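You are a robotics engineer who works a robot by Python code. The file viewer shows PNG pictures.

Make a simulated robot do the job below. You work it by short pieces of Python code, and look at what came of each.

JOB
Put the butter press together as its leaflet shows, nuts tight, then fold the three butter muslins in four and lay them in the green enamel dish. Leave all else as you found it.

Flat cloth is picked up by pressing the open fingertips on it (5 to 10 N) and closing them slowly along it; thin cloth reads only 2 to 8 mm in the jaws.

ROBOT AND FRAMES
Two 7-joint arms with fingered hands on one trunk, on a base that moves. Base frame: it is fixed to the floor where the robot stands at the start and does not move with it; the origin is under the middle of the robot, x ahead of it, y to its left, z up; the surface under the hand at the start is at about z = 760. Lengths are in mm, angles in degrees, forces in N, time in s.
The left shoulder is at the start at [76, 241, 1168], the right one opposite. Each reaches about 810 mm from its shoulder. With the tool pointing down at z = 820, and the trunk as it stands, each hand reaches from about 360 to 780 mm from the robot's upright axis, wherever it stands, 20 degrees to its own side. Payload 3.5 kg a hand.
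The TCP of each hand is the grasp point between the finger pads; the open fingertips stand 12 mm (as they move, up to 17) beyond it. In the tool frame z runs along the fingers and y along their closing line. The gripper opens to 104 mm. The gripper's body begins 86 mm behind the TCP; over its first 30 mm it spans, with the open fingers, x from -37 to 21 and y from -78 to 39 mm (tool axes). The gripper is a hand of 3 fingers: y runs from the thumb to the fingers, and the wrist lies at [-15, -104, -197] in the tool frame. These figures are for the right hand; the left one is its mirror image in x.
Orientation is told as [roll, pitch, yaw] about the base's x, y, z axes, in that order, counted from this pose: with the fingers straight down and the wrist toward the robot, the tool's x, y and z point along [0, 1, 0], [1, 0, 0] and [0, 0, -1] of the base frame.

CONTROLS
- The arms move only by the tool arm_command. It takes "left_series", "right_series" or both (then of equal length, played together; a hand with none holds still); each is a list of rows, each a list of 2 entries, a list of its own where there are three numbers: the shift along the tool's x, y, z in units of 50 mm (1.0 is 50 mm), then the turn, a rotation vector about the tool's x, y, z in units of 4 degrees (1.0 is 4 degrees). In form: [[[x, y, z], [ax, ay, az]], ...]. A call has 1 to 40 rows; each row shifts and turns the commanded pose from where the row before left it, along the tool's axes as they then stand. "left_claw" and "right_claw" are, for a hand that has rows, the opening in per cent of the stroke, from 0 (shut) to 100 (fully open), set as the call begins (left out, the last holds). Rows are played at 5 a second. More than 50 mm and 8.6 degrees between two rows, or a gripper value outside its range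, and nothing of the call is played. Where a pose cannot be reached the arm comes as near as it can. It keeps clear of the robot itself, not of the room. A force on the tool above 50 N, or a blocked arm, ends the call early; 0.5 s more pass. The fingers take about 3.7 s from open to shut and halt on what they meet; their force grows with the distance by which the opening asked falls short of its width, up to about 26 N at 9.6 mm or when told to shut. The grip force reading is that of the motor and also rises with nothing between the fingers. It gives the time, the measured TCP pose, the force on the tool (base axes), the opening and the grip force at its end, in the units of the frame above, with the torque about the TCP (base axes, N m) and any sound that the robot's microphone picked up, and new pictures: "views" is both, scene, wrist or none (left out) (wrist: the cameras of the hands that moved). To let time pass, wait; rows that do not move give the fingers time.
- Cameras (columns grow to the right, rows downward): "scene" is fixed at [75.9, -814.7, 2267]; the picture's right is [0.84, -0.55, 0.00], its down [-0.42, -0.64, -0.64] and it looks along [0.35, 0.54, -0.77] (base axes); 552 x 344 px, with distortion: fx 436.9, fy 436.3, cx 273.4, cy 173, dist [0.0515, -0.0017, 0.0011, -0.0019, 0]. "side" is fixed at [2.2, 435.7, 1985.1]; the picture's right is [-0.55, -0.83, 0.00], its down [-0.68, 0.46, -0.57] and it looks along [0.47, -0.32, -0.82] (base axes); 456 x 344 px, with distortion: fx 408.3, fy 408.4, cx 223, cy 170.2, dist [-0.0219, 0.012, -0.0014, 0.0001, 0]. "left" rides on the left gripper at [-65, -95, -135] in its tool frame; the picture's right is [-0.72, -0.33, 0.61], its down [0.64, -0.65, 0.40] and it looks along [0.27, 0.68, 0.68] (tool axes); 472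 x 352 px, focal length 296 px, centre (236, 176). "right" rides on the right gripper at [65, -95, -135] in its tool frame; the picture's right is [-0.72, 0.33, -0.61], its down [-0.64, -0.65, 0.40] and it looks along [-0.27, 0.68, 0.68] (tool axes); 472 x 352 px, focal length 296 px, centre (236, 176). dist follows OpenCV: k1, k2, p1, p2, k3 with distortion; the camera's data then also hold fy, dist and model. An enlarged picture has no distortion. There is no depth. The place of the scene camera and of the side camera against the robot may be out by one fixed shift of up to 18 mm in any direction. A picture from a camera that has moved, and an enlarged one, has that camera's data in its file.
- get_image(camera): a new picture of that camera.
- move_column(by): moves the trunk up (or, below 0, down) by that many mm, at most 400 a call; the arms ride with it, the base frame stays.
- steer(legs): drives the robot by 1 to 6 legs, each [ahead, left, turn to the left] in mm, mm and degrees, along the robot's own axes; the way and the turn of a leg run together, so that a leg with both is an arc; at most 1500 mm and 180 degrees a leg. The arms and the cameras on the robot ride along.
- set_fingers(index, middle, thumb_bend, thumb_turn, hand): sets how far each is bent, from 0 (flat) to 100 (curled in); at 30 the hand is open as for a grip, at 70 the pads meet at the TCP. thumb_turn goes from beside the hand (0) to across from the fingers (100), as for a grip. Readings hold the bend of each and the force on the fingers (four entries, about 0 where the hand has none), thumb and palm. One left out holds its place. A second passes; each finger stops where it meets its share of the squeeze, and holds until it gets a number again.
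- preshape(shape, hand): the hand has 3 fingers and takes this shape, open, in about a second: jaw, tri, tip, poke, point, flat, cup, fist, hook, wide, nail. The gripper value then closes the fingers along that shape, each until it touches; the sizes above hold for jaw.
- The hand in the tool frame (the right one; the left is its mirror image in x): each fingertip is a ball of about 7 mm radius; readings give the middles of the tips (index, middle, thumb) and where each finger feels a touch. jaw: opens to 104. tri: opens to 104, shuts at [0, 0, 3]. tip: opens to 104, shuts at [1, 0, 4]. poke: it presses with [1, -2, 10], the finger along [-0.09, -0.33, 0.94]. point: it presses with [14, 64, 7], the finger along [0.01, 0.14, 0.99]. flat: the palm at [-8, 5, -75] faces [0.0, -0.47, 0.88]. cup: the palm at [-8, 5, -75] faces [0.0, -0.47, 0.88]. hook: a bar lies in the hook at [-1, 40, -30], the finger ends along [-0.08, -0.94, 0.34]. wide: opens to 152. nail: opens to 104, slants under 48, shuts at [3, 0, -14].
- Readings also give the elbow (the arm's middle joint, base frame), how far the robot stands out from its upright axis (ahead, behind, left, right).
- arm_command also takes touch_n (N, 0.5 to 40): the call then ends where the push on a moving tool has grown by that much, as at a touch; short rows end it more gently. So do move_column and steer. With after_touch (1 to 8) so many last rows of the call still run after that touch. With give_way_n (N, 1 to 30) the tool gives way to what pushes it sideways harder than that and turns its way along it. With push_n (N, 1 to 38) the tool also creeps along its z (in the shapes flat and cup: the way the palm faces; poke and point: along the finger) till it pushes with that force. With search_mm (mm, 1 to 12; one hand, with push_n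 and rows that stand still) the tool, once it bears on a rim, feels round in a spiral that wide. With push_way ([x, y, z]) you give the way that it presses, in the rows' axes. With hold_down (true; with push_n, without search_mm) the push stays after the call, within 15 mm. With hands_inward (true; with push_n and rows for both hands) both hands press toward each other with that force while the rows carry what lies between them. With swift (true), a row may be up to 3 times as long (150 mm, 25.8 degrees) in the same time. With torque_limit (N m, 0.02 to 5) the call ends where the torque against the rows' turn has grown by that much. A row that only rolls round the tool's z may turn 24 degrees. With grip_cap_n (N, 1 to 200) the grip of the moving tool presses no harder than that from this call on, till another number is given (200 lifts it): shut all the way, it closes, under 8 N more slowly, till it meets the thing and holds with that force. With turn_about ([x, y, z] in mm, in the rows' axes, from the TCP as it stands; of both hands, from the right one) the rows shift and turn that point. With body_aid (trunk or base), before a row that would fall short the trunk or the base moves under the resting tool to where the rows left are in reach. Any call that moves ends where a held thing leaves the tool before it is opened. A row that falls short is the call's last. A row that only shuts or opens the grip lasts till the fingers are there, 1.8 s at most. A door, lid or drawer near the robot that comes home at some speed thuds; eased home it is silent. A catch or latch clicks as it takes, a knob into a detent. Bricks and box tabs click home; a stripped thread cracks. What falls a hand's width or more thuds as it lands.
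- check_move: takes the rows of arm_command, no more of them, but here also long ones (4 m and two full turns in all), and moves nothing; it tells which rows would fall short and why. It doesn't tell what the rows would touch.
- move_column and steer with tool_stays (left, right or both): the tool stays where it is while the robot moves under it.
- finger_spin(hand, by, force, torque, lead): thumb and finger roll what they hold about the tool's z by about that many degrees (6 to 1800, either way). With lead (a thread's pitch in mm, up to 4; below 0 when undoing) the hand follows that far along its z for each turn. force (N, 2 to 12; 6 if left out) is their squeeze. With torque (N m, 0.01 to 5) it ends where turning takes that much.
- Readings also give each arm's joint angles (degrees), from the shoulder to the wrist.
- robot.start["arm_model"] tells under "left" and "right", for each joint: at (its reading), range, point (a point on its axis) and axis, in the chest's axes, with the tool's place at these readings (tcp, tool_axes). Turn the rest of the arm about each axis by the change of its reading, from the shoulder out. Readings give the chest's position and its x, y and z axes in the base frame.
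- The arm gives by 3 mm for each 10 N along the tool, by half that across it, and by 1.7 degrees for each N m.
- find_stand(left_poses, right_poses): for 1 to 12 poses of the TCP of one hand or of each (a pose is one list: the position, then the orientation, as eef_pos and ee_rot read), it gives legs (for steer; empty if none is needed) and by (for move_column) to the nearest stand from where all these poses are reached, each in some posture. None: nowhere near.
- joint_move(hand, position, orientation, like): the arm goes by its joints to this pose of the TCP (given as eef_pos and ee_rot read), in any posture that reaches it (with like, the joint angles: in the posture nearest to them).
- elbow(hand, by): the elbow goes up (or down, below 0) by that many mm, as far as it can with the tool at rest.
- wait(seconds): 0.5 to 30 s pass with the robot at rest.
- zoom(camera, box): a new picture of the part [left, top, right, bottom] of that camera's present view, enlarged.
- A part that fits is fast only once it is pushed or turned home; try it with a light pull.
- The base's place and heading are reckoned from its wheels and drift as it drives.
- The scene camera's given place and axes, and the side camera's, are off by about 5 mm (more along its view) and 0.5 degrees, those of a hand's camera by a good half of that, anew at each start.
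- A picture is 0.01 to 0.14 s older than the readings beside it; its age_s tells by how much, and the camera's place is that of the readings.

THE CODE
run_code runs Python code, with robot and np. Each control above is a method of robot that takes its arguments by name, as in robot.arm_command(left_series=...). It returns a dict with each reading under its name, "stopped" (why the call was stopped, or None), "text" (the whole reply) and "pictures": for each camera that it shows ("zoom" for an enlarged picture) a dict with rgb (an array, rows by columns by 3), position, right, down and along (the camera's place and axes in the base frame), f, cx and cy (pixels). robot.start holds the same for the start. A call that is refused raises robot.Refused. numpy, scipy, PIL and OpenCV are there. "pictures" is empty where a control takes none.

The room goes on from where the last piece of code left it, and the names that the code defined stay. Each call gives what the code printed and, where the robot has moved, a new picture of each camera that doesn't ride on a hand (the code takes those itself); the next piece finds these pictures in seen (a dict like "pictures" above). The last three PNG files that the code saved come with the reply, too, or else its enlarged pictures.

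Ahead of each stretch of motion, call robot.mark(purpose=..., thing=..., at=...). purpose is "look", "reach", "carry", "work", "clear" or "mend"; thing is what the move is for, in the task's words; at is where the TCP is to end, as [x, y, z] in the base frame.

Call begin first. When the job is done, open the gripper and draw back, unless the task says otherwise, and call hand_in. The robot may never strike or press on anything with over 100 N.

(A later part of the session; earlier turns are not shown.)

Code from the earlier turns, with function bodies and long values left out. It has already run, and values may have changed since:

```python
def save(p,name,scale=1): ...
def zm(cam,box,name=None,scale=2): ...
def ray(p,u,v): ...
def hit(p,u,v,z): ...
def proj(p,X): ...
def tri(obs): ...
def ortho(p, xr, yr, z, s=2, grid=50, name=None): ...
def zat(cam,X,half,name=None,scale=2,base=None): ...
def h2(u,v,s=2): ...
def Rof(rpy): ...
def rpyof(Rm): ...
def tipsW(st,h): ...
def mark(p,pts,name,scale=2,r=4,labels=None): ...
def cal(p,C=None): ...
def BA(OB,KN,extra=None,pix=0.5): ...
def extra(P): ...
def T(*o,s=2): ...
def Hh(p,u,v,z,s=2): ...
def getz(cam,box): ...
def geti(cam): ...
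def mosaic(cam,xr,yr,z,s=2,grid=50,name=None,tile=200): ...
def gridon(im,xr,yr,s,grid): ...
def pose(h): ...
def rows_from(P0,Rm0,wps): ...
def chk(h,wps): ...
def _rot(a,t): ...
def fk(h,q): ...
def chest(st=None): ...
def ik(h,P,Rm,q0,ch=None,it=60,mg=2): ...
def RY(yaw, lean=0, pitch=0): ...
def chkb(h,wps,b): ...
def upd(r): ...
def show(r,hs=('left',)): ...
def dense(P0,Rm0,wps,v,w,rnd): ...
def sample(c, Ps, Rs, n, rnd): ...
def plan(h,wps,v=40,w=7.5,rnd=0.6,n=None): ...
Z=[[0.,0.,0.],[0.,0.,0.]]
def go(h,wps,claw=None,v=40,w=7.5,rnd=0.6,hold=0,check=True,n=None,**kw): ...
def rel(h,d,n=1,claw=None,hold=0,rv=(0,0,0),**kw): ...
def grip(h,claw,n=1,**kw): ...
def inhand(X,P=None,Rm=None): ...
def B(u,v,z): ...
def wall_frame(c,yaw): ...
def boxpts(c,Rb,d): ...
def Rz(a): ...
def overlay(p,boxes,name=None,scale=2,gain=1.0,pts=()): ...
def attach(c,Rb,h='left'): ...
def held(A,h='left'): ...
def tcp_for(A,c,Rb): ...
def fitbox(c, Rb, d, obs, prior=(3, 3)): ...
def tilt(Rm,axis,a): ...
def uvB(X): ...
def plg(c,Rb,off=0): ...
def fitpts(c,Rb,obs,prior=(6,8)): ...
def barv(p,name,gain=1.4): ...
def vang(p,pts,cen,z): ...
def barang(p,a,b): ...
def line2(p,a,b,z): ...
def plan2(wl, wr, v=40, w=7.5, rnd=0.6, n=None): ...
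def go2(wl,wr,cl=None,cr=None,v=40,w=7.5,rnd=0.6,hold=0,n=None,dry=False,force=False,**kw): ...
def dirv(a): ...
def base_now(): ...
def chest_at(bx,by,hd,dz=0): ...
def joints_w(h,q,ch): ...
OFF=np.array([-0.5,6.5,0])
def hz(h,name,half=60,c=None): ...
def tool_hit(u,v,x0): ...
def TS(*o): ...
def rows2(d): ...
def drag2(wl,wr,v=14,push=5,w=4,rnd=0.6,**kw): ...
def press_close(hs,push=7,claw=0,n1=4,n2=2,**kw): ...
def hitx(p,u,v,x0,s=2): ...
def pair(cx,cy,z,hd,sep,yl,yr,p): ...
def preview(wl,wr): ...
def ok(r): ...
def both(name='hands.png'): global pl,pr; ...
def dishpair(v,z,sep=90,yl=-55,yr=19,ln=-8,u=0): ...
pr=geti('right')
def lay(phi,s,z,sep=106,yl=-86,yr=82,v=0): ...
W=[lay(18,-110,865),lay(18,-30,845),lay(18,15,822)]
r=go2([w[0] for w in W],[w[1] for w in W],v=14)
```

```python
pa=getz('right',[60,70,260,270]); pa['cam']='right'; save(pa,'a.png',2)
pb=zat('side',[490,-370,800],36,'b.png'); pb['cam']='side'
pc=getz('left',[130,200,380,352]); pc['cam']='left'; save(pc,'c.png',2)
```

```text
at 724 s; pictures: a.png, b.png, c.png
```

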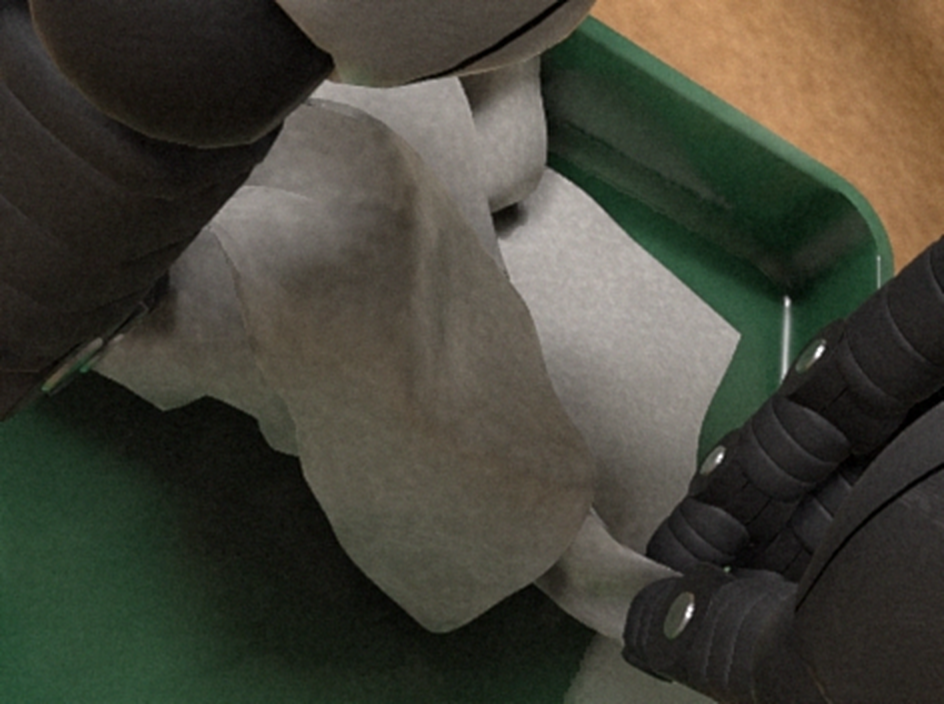

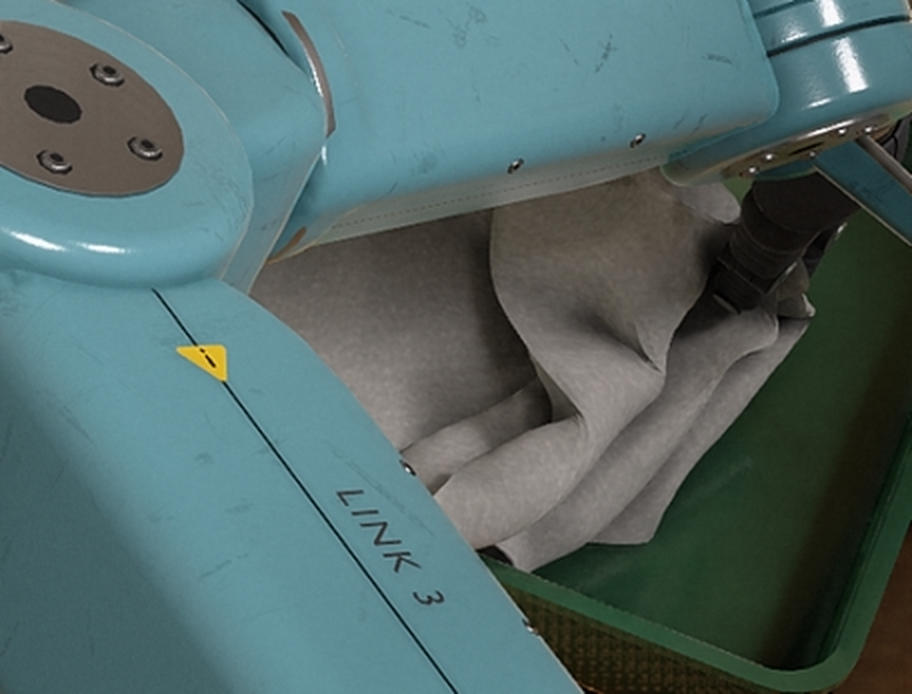

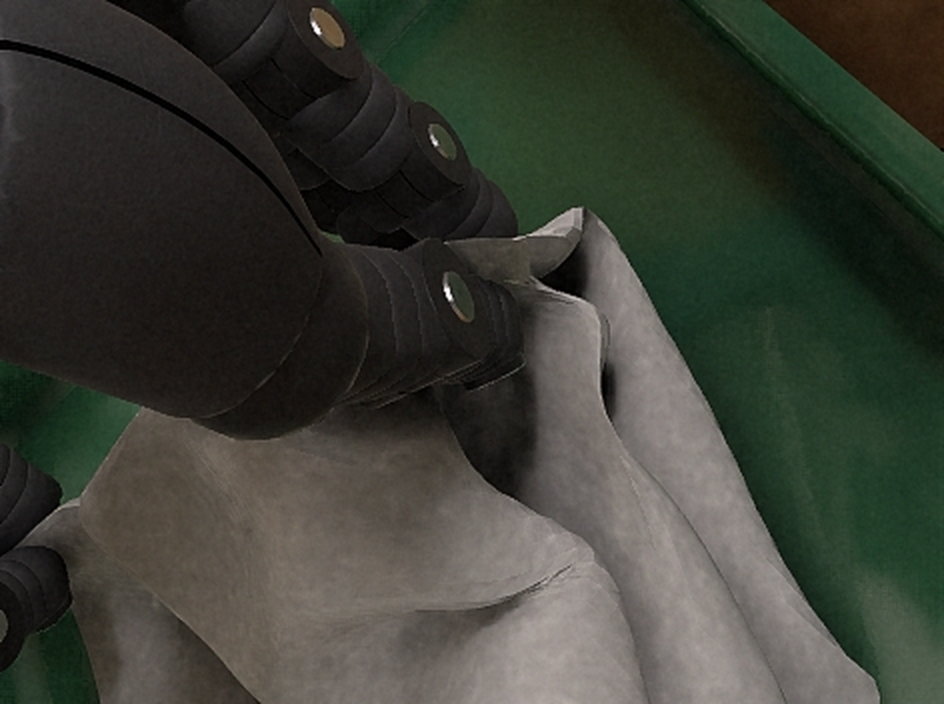

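```python
W=[lay(18,45,803,sep=110),lay(18,60,786,sep=110)]
r=ok(go2([w[0] for w in W],[w[1] for w in W],v=10))
robot.mark(purpose='clear',thing='grey butter muslin',at=[420,-330,900])
r=upd(robot.arm_command(left_series=[Z]*3,right_series=[Z]*3,left_claw=30.,right_claw=30.)); show(r,('left','right'))
both()
```

```text
t 726.0 stopped: None
left pos [474.4, -471.5, 787.4] rot [0.0, 0.0, -68.1] F [2.2, 0.5, 2.5] T [0.12, 0.0, -0.03] gap 0.0 gf 25.8 tips [[-6.7, 1.9, 3.8], [6.8, 2.6, 5.4], [1.7, -12.3, 4.1]] ff [0.0, 0.0, 0.1, 0.1, 0.0, 0.1] q [76.7, -8.8, -96.9, 70.4, 54.7, -45.2, 25.0]
right pos [578.1, -438.1, 786.2] rot [0.2, 0.0, 100.2] F [-2.2, -0.6, 1.0] T [-0.02, 0.03, -0.02] gap 0.0 gf 26.0 tips [[3.4, 4.5, 3.4], [-9.9, -3.0, 3.0], [1.0, -9.3, 1.6]] ff [0.1, 0.1, 0.0, 0.0, 0.0, 0.0] q [74.8, 29.4, -78.7, 58.2, 110.2, -71.6, -85.4]
left joints allow a turn about the tool's z of: [50.0, -60.0] | right joints allow a turn about the tool's z of: [70.0, -30.0]
elbows [403.0, -100.0, 1044.0] [356.0, -628.0, 1050.0]
t 727.8 stopped: None
left pos [473.5, -471.9, 786.7] rot [0.0, 0.0, -68.1] F [-0.8, -0.4, 0.5] T [0.11, -0.12, 0.07] gap 31.5 gf 0.1 tips [[-6.2, 22.3, 3.9], [11.3, 22.9, 3.4], [-0.4, -23.5, 3.0]] ff [0.0, 0.1, 0.1, 0.0, 0.0, 0.1] q [76.7, -8.9, -97.0, 70.5, 54.5, -45.1, 25.3]
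right pos [578.7, -438.0, 786.3] rot [0.1, 0.1, 100.2] F [0.4, 0.2, 0.3] T [-0.05, 0.02, 0.02] gap 30.8 gf 0.1 tips [[5.9, 22.6, 3.7], [-11.3, 23.4, 3.7], [0.4, -23.1, 2.8]] ff [0.0, 0.0, 0.1, 0.0, 0.0, 0.0] q [74.9, 29.4, -78.7, 58.2, 110.1, -71.5, -85.4]
left_mean force: [-0.02, -0.12, 0.82] | right_mean force: [-0.27, -0.08, 0.68] | left joints allow a turn about the tool's z of: [50.0, -60.0] | right joints allow a turn about the tool's z of: [70.0, -30.0]
at 728 s; pictures: scene, side, hands.png
```

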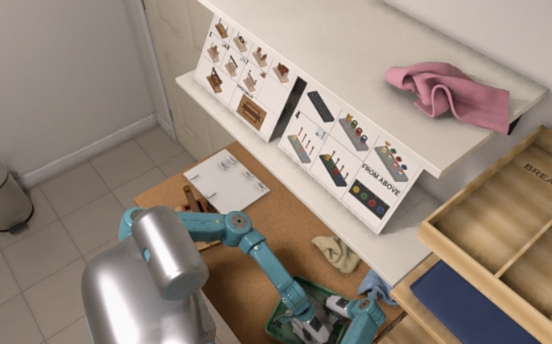

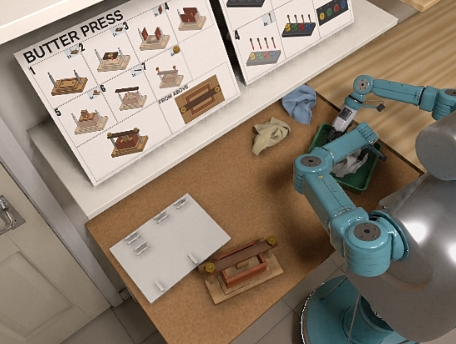

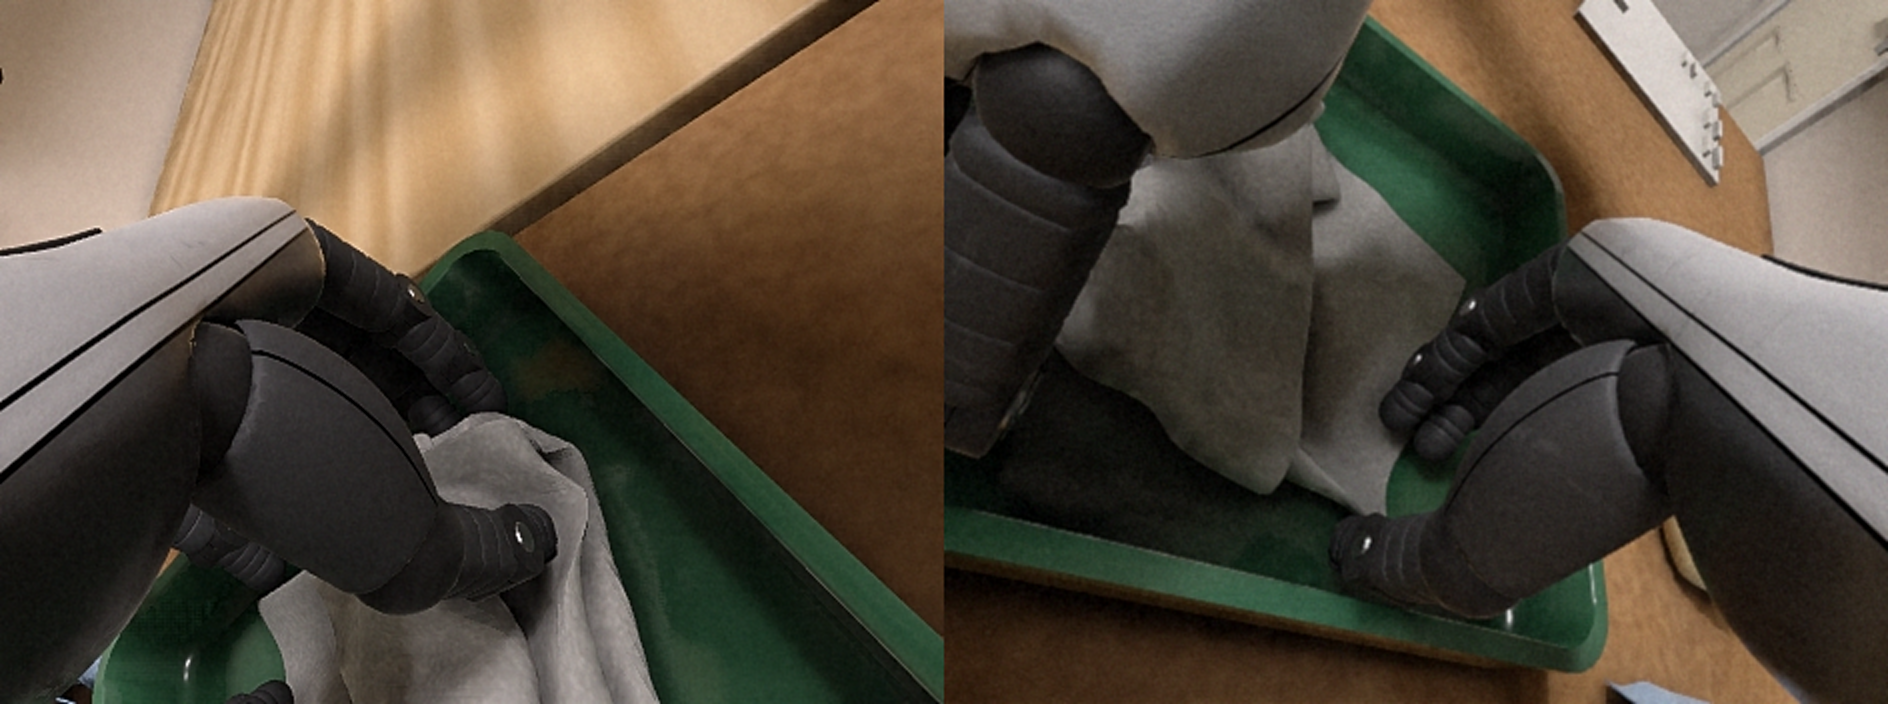

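```python
Pl,Rl=pose('left'); Pr,Rr=pose('right')
r=ok(go2([(Pl+[0,0,40],Rl),(np.array([430,-340,870.]),Rl),(np.array([405,-250,880.]),Rl)],[(Pr+[0,0,40],Rr),(np.array([575,-480,865.]),Rr),(np.array([570,-520,880.]),Rr)],v=25))
both()
m=mosaic('scene',(360,660),(-560,-250),770,s=3,grid=50,name='a.png')
pb=zat('side',[500,-400,775],42,'b.png'); pb['cam']='side'
```

```text
t 731.0 stopped: None
left pos [403.9, -250.4, 879.2] rot [-0.1, -0.1, -68.1] F [-0.1, -0.3, -0.1] T [0.04, -0.03, 0.0] gap 31.9 gf 0.1 tips [[-6.3, 23.2, 4.1], [11.3, 22.9, 3.4], [-0.4, -23.5, 3.0]] ff [0.0, 0.0, 0.1, 0.0, 0.0, 0.0] q [80.4, 36.5, -89.7, 131.7, 50.9, -60.4, 35.4]
right pos [569.1, -520.2, 879.6] rot [0.1, 0.1, 100.2] F [0.3, 0.8, 0.3] T [-0.13, 0.02, 0.03] gap 30.8 gf 0.0 tips [[5.9, 22.6, 3.7], [-11.3, 23.4, 3.7], [0.4, -23.1, 2.8]] ff [0.0, 0.0, 0.1, 0.1, 0.1, 0.0] q [82.2, 42.4, -75.5, 66.5, 114.1, -82.5, -84.1]
left joints allow a turn about the tool's z of: [210.0, -120.0] | right joints allow a turn about the tool's z of: [230.0, -90.0]
elbows [392.0, 132.0, 1076.0] [331.0, -686.0, 1096.0]
at 731 s; pictures: scene, side, hands.png, a.png, b.png
```

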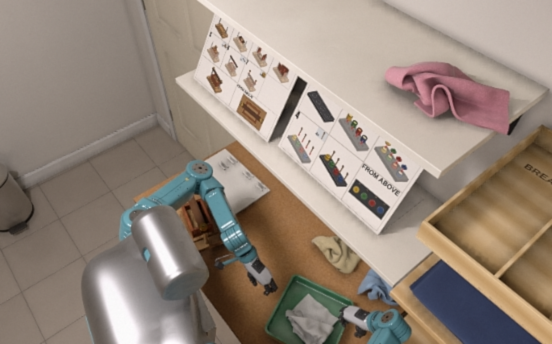

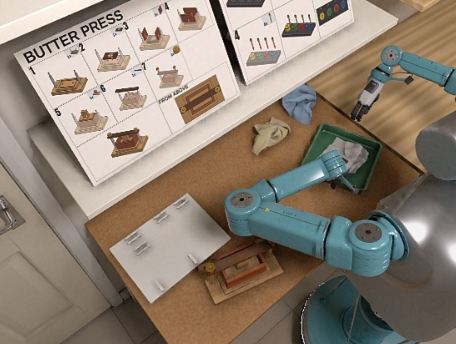

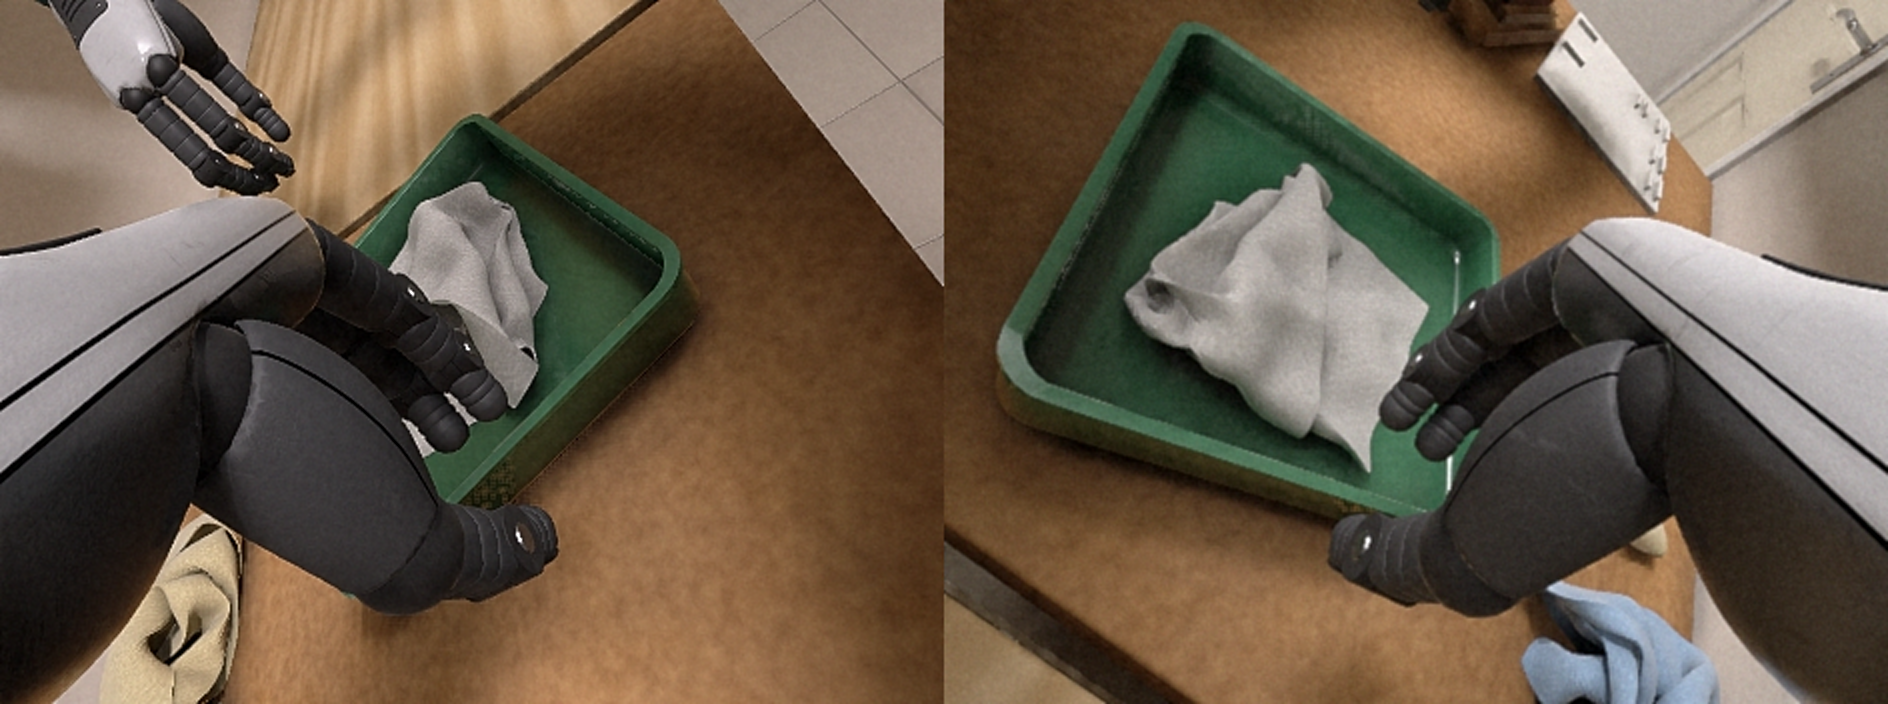

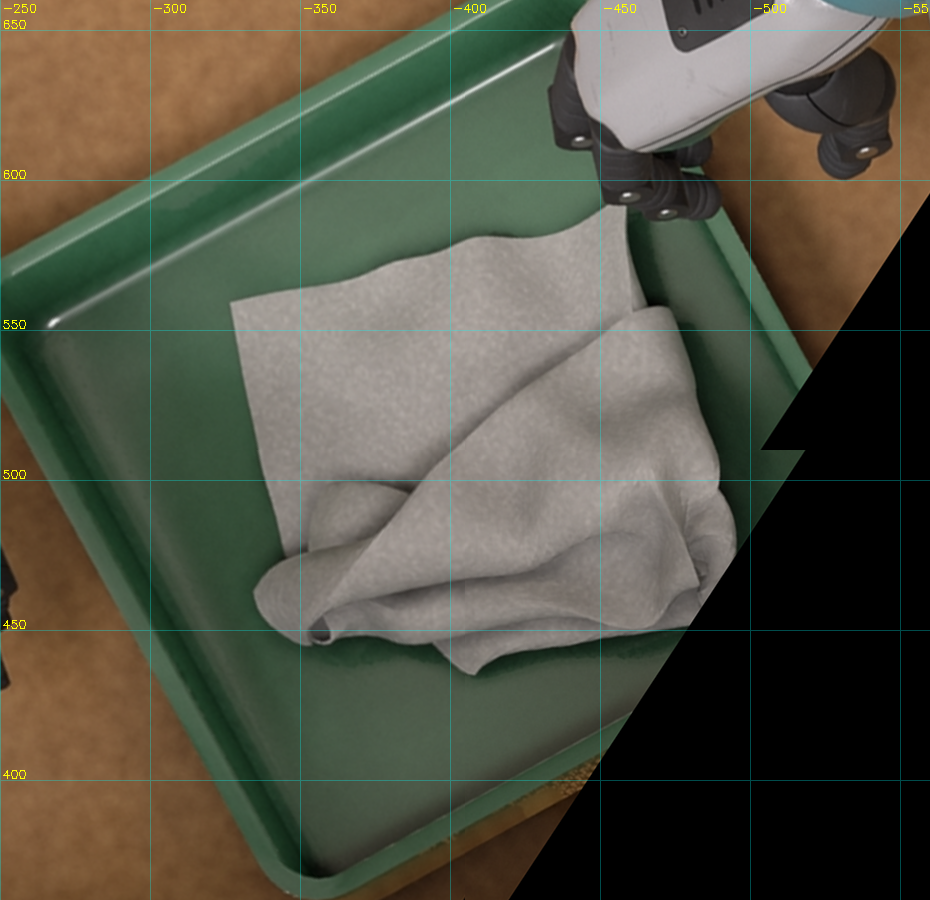

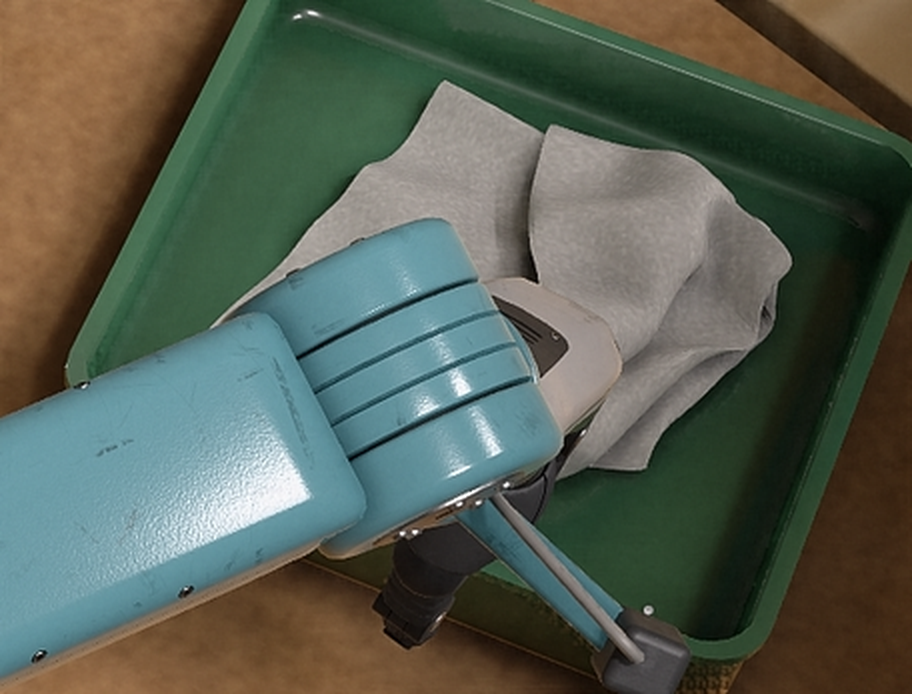

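```python
pa=zat('scene',[460,-360,775],16,'a.png'); pa['cam']='scene'
pb=hz('left','b.png',50,c=[470,-375,775])
pc=hz('right','c.png',50,c=[470,-365,775])
```

```text
at 731 s; pictures: a.png, b.png, c.png
```

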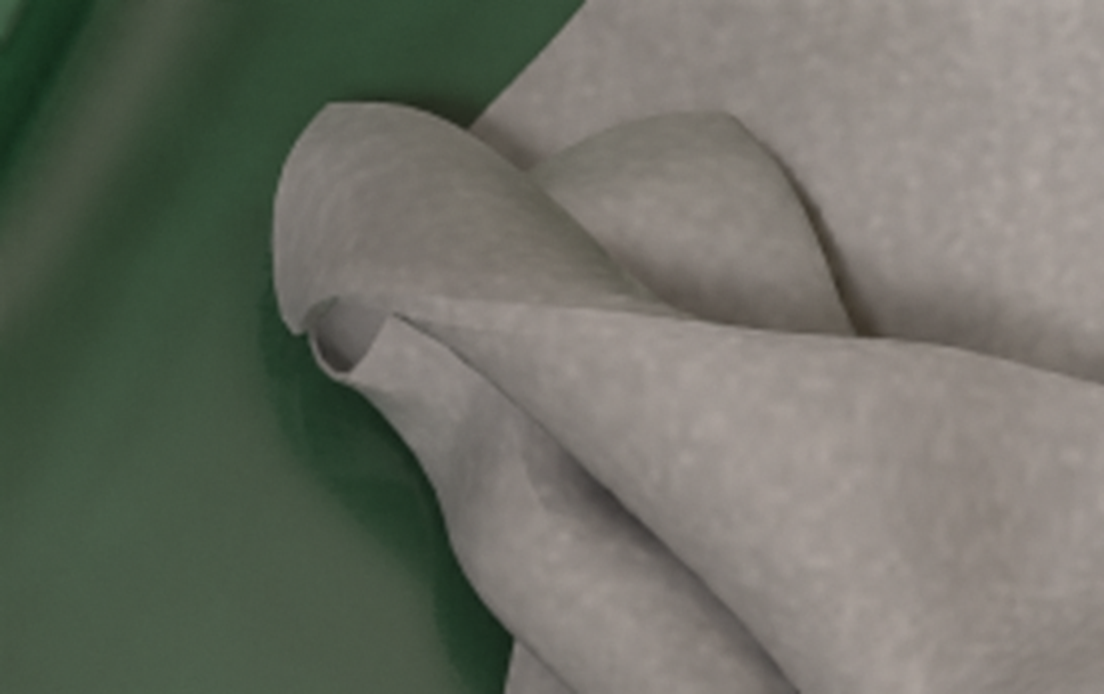

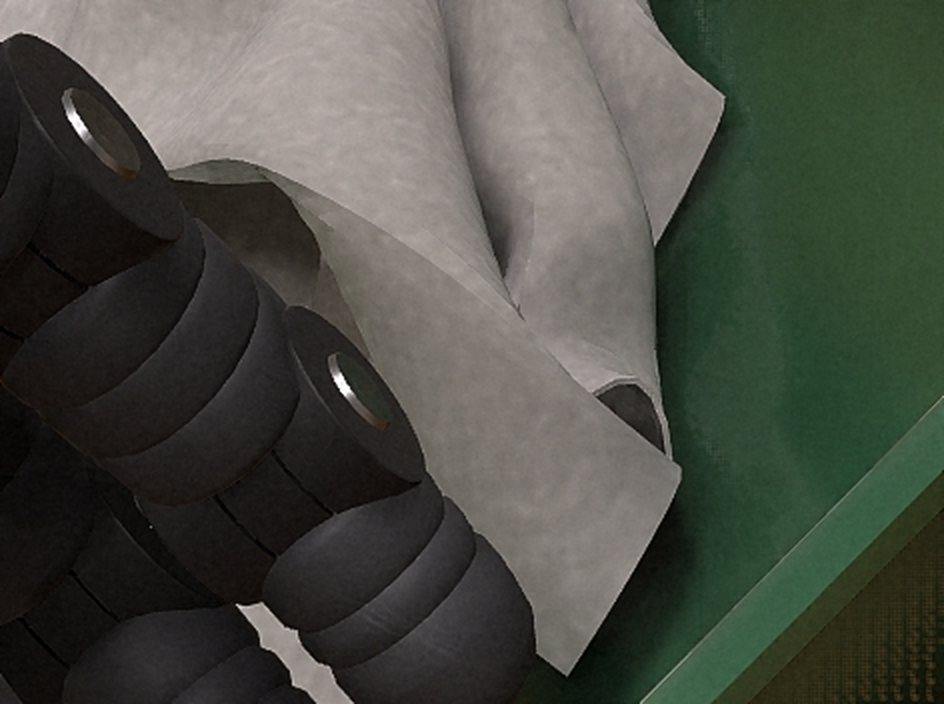

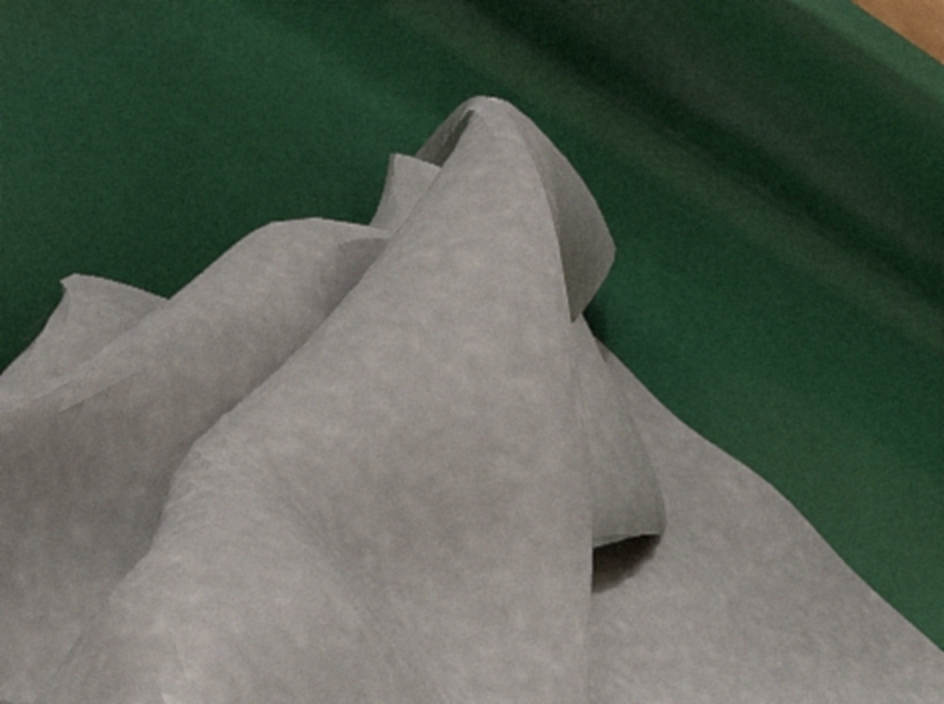

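```python
print('corner',TS((pa,330,103),(pb,568,675),(pc,615,250)),TS((pa,330,103),(pb,568,675)),TS((pa,330,103),(pc,615,250)))
print('kink',TS((pa,297,333),(pb,680,470)),TS((pa,297,333),(pc,485,98)))
print('tube top',TS((pa,393,315),(pb,597,392)),TS((pa,393,315),(pc,393,155)))
print('lobe2',TS((pa,728,113),(pc,660,535)))
print('lower tube end',TS((pb,725,97),(pc,65,280)))
# dish corners for OFF
for p_,uv in ((pr,(1190-944,22)),(pr,(1490-944,222))): print(Hh(p_,*uv,801))
p4=zat('scene',[520,-400,775],30,'a.png'); p4['cam']='scene'
p5=hz('right','b.png',100,c=[520,-400,775])
```

```text
corner (array([ 464.2, -328.7,  771.1]), array([1.9, 2.3, 3.9])) (array([ 461.7, -329.1,  772.3]), array([0.2, 0.2])) (array([ 465.2, -326.5,  769.1]), array([2.7, 2.7]))
kink (array([ 443.9, -348.6,  773.6]), array([0.1, 0.1])) (array([ 444.4, -350.3,  787.6]), array([4.3, 4.3]))
tube top (array([ 449.9, -356.2,  783. ]), array([1.7, 1.7])) (array([ 448.8, -357.5,  782.5]), array([3.3, 3.3]))
lobe2 (array([ 500.1, -351.6,  765.7]), array([0.7, 0.7]))
lower tube end (array([ 436.4, -401.1,  767.7]), array([1.1, 1.1]))
[ 357.2 -357.8  801. ]
[ 547.4 -247.9  801. ]
at 731 s; pictures: a.png, b.png
```

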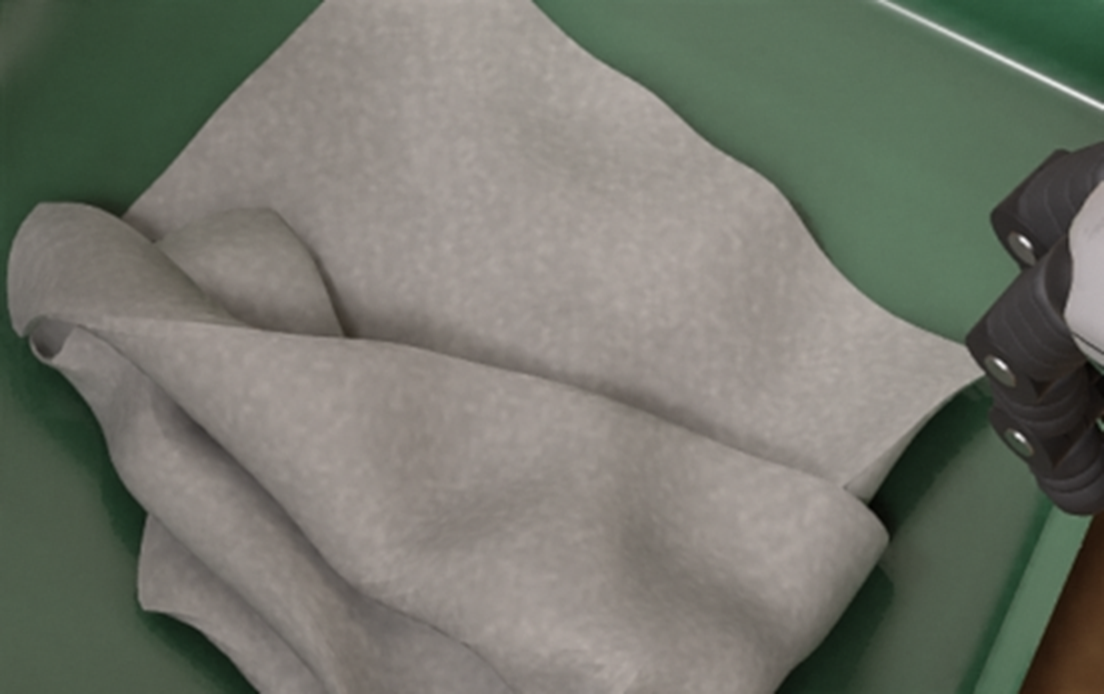

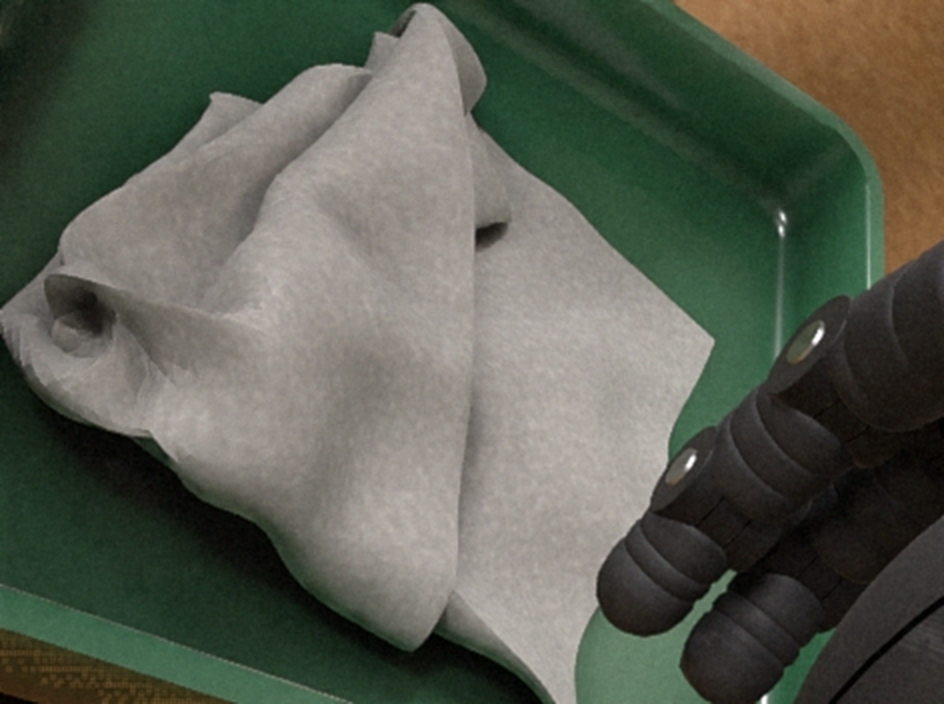

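```python
def curve3(pA,ptsA,pB,ptsB,n=200):
    B=np.array(ptsB,float); d=np.r_[0,np.cumsum(np.linalg.norm(np.diff(B,axis=0),axis=1))]; t=np.linspace(0,d[-1],n)
    Bs=np.c_[np.interp(t,d,B[:,0]),np.interp(t,d,B[:,1])]
    for a in ptsA:
        L=[]
        for b in Bs:
            o=[]
            for p,(u,v) in ((pA,a),(pB,b)):
                q=cal(p)
                if p['cam'] in('scene','side'): q['position']=np.array(q['position'])+OFF
                o.append((q,)+h2(u,v,2))
            X,e=tri(o); L.append((np.max(e),X,b))
        e,X,b=min(L,key=lambda k:k[0]); print(a,'->',b.round(),X.round(1),round(e,1))
curve3(pa,[(400,297),(480,302),(560,308),(700,321),(860,336),(960,350),(1100,382)],pc,[(500,100),(520,120),(540,165),(560,260),(575,330),(590,450),(593,560),(588,700)])
print()
curve3(pa,[(400,297),(480,302),(560,308),(700,321),(860,336)],pb,[(170,178),(230,160),(290,180),(400,240),(520,320),(600,395),(680,470)])
print('groove'); curve3(pa,[(450,350),(550,440),(650,520),(750,635)],pb,[(520,315),(480,220),(455,100),(440,0)])
```

```text
(400, 297) -> [500. 100.] [ 450.8 -358.   797.8] 1.3
(480, 302) -> [502. 102.] [ 454.5 -366.2  805.5] 0.1
(560, 308) -> [522. 125.] [ 459.7 -373.1  811.3] 0.0
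(700, 321) -> [550. 211.] [ 470.2 -383.4  814.9] 0.0
(860, 336) -> [576. 341.] [ 483.4 -393.9  814.6] 0.0
(960, 350) -> [588. 430.] [ 491.6 -400.6  813.4] 0.0
(1100, 382) -> [593. 557.] [ 502.4 -411.   811.7] 0.0

(400, 297) -> [502. 308.] [ 449.1 -359.4  799.8] 0.0
(480, 302) -> [435. 263.] [ 454.8 -365.8  803.9] 0.0
(560, 308) -> [375. 226.] [ 460.7 -371.9  807. ] 0.0
(700, 321) -> [282. 177.] [ 471.4 -382.1  810.1] 0.0
(860, 336) -> [206. 167.] [ 485.4 -391.9  807.4] 0.0
groove
(450, 350) -> [520. 315.] [ 452.4 -364.4  791.1] 0.0
(550, 440) -> [476. 199.] [ 454.7 -379.5  795.3] 0.0
(650, 520) -> [472. 179.] [ 460.6 -390.   787. ] 0.0
(750, 635) -> [452.  78.] [ 462.2 -406.   787.7] 0.0
at 731 s; pictures: none, as the robot has not moved
```

```python
robot.mark(purpose='mend',thing='grey butter muslin',at=[457,-369,805])
r=ok(go('right',[(np.array([470,-385,865.]),RY(52)),(np.array([457,-369,835.]),RY(46)),(np.array([457,-369,805.]),RY(46))],claw=26,v=28))
pr_=hz('right','a.png',90); pa=zat('scene',[470,-370,800],30,'b.png'); pl_=hz('left','c.png',80,c=[460,-370,800])
```

```text
t 733.8 stopped: None
right pos [457.6, -368.0, 804.5] rot [-0.1, -0.2, 45.7] F [-0.4, 0.1, 0.4] T [-0.03, -0.04, -0.03] gap 27.5 gf 0.1 tips [[6.6, 20.0, 4.5], [-10.9, 21.2, 4.0], [-0.2, -21.7, 3.1]] ff [0.0, 0.0, 0.0, 0.0, 0.0, 0.0] q [68.2, 48.6, -87.8, 123.0, 40.7, -51.2, 34.7]
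right joints allow a turn about the tool's z of: [80.0, -200.0]
at 734 s; pictures: scene, side, a.png, b.png, c.png
```

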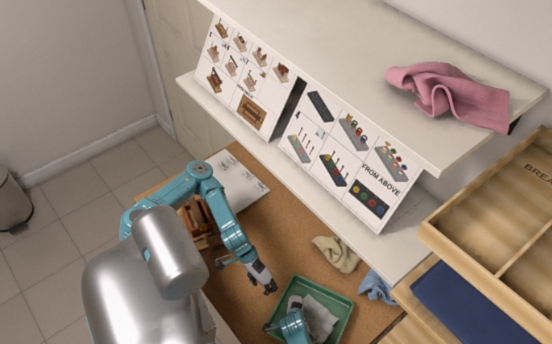

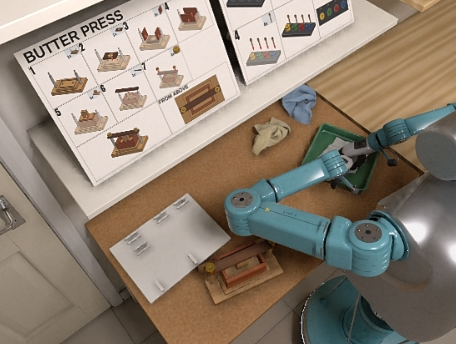

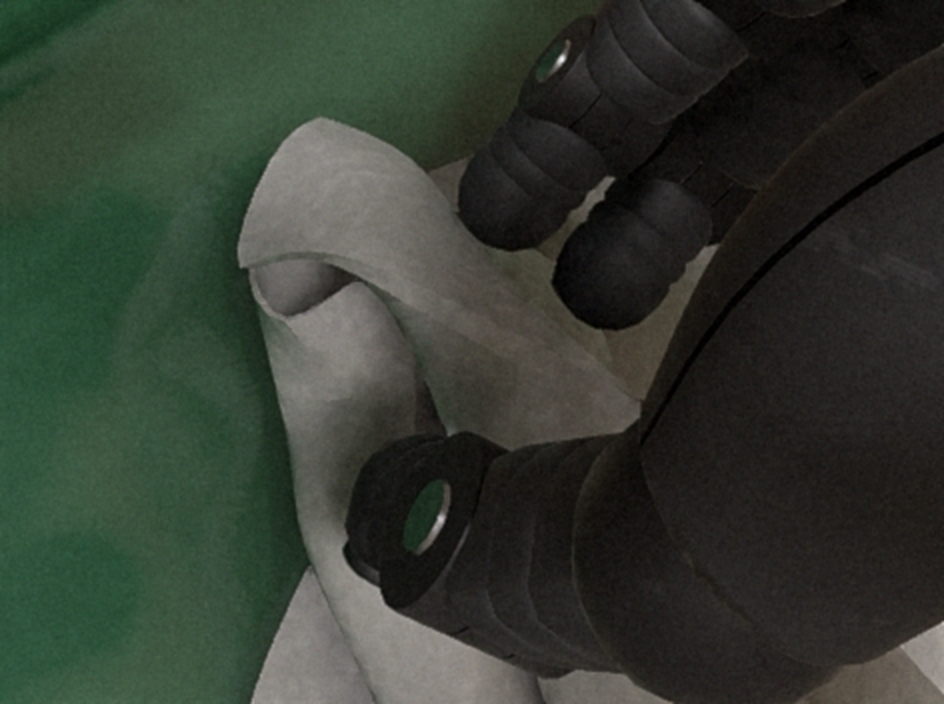

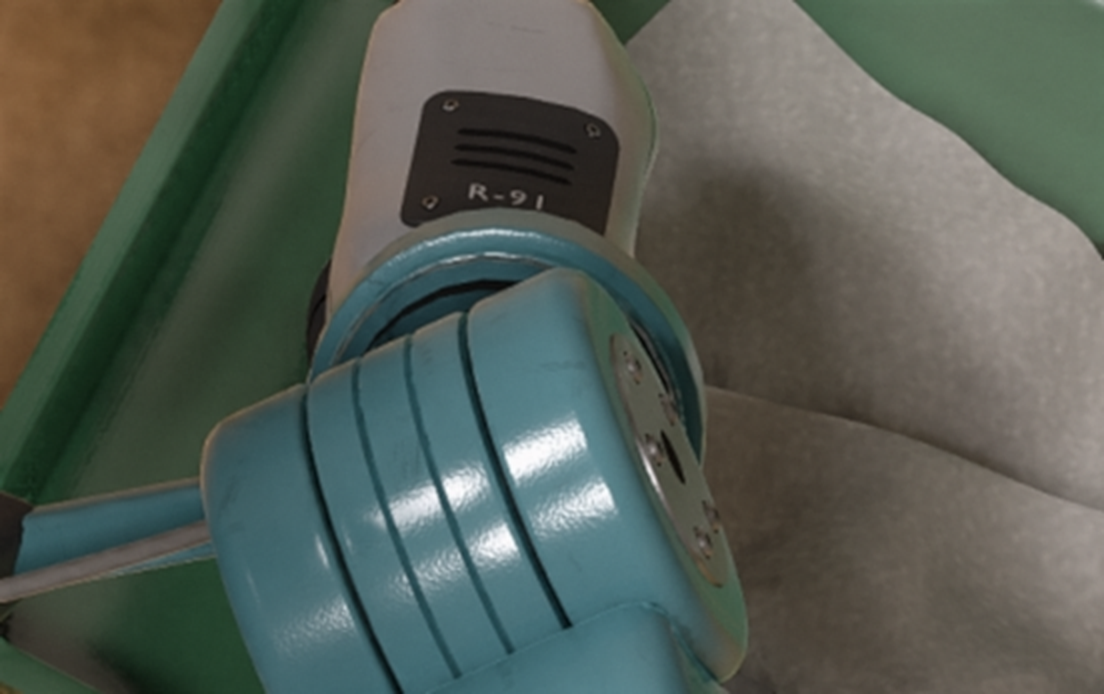

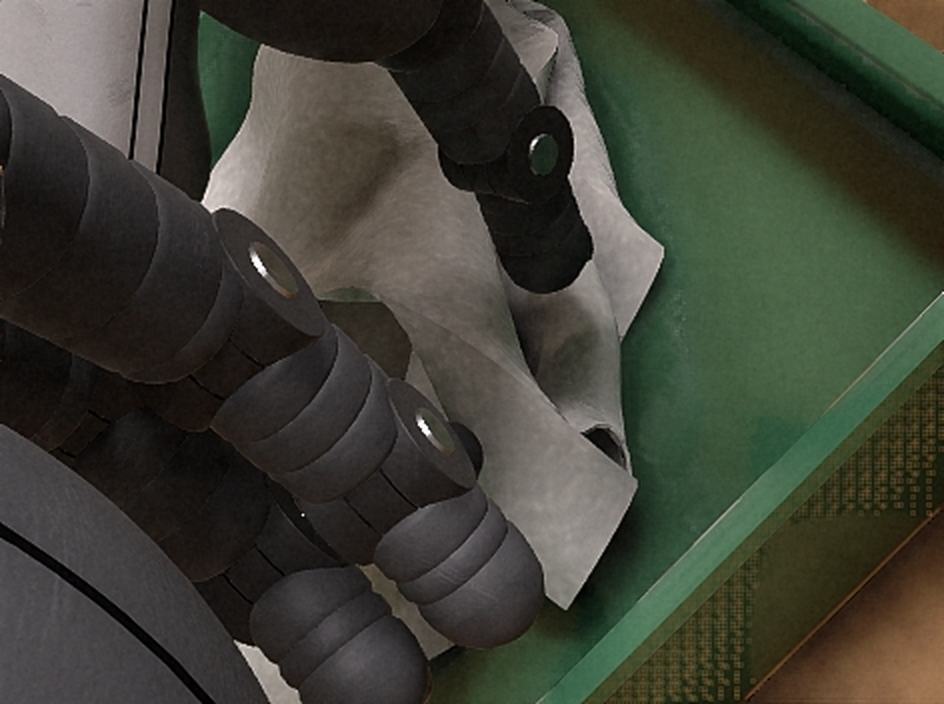

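```python
curve3(pr_,[(300,253),(340,257),(400,285),(480,310),(560,350),(635,402)],pl_,[(318,295),(360,288),(390,303),(450,340),(520,385),(585,432),(637,483)])
print(TS((pr_,320,118),(pl_,565,608)),TS((pr_,240,266),(pl_,637,483)))
```

```text
(300, 253) -> [583. 431.] [ 444.3 -351.6  789.8] 0.1
(340, 257) -> [558. 413.] [ 446.2 -353.8  794.6] 0.0
(400, 285) -> [522. 387.] [ 450.5 -358.9  798.8] 0.0
(480, 310) -> [476. 356.] [ 455.7 -364.4  805.2] 0.1
(560, 350) -> [433. 330.] [ 462.  -371.   809.2] 0.1
(635, 402) -> [394. 305.] [ 469.1 -378.5  811.3] 0.0
(array([ 462. , -329. ,  773.4]), array([0.7, 0.7])) (array([ 444.7, -348.4,  773.7]), array([0.9, 0.9]))
at 734 s; pictures: none, as the robot has not moved
```

```python
r=ok(go('right',[(np.array([457.5,-367.5,802.]),RY(46))],claw=0,hold=5,v=10))
r=ok(go('right',[(np.array([475,-362,818.]),RY(40)),(np.array([520,-352,812.]),RY(22)),(np.array([546,-356,792.]),RY(12))],v=14))
pr_=hz('right','a.png',130); pa=zat('scene',[510,-380,790],36,'b.png'); pl_=hz('left','c.png',90,c=[490,-380,790])
```

```text
t 735.9 stopped: None
right pos [457.6, -367.9, 803.1] rot [-0.1, -0.2, 46.3] F [0.2, 0.3, 0.6] T [-0.08, 0.05, 0.0] gap 0.0 gf 26.0 tips [[6.3, 1.3, 3.2], [-9.7, 1.7, 3.5], [-0.9, -7.8, 4.4]] ff [0.0, 0.1, 0.0, 0.0, 0.1, 0.0] q [68.2, 48.6, -88.0, 122.6, 41.0, -50.7, 33.9]
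left_mean force: [-0.42, -0.77, 0.49] | right_mean force: [0.25, 0.29, 0.76] | right joints allow a turn about the tool's z of: [80.0, -200.0]
t 738.5 stopped: None
right pos [546.5, -355.3, 791.4] rot [0.0, 0.0, 12.0] F [-0.1, 0.2, 0.8] T [-0.06, 0.04, 0.01] gap 0.0 gf 26.1 tips [[5.7, 0.4, 2.7], [-11.7, -1.0, 3.9], [-1.1, -8.0, 3.1]] ff [0.1, 0.0, 0.0, 0.0, 0.0, 0.1] q [65.3, 33.0, -81.6, 107.3, 27.0, -69.4, 63.9]
right joints allow a turn about the tool's z of: [140.0, -160.0]
at 738 s; pictures: scene, side, a.png, b.png, c.png
```

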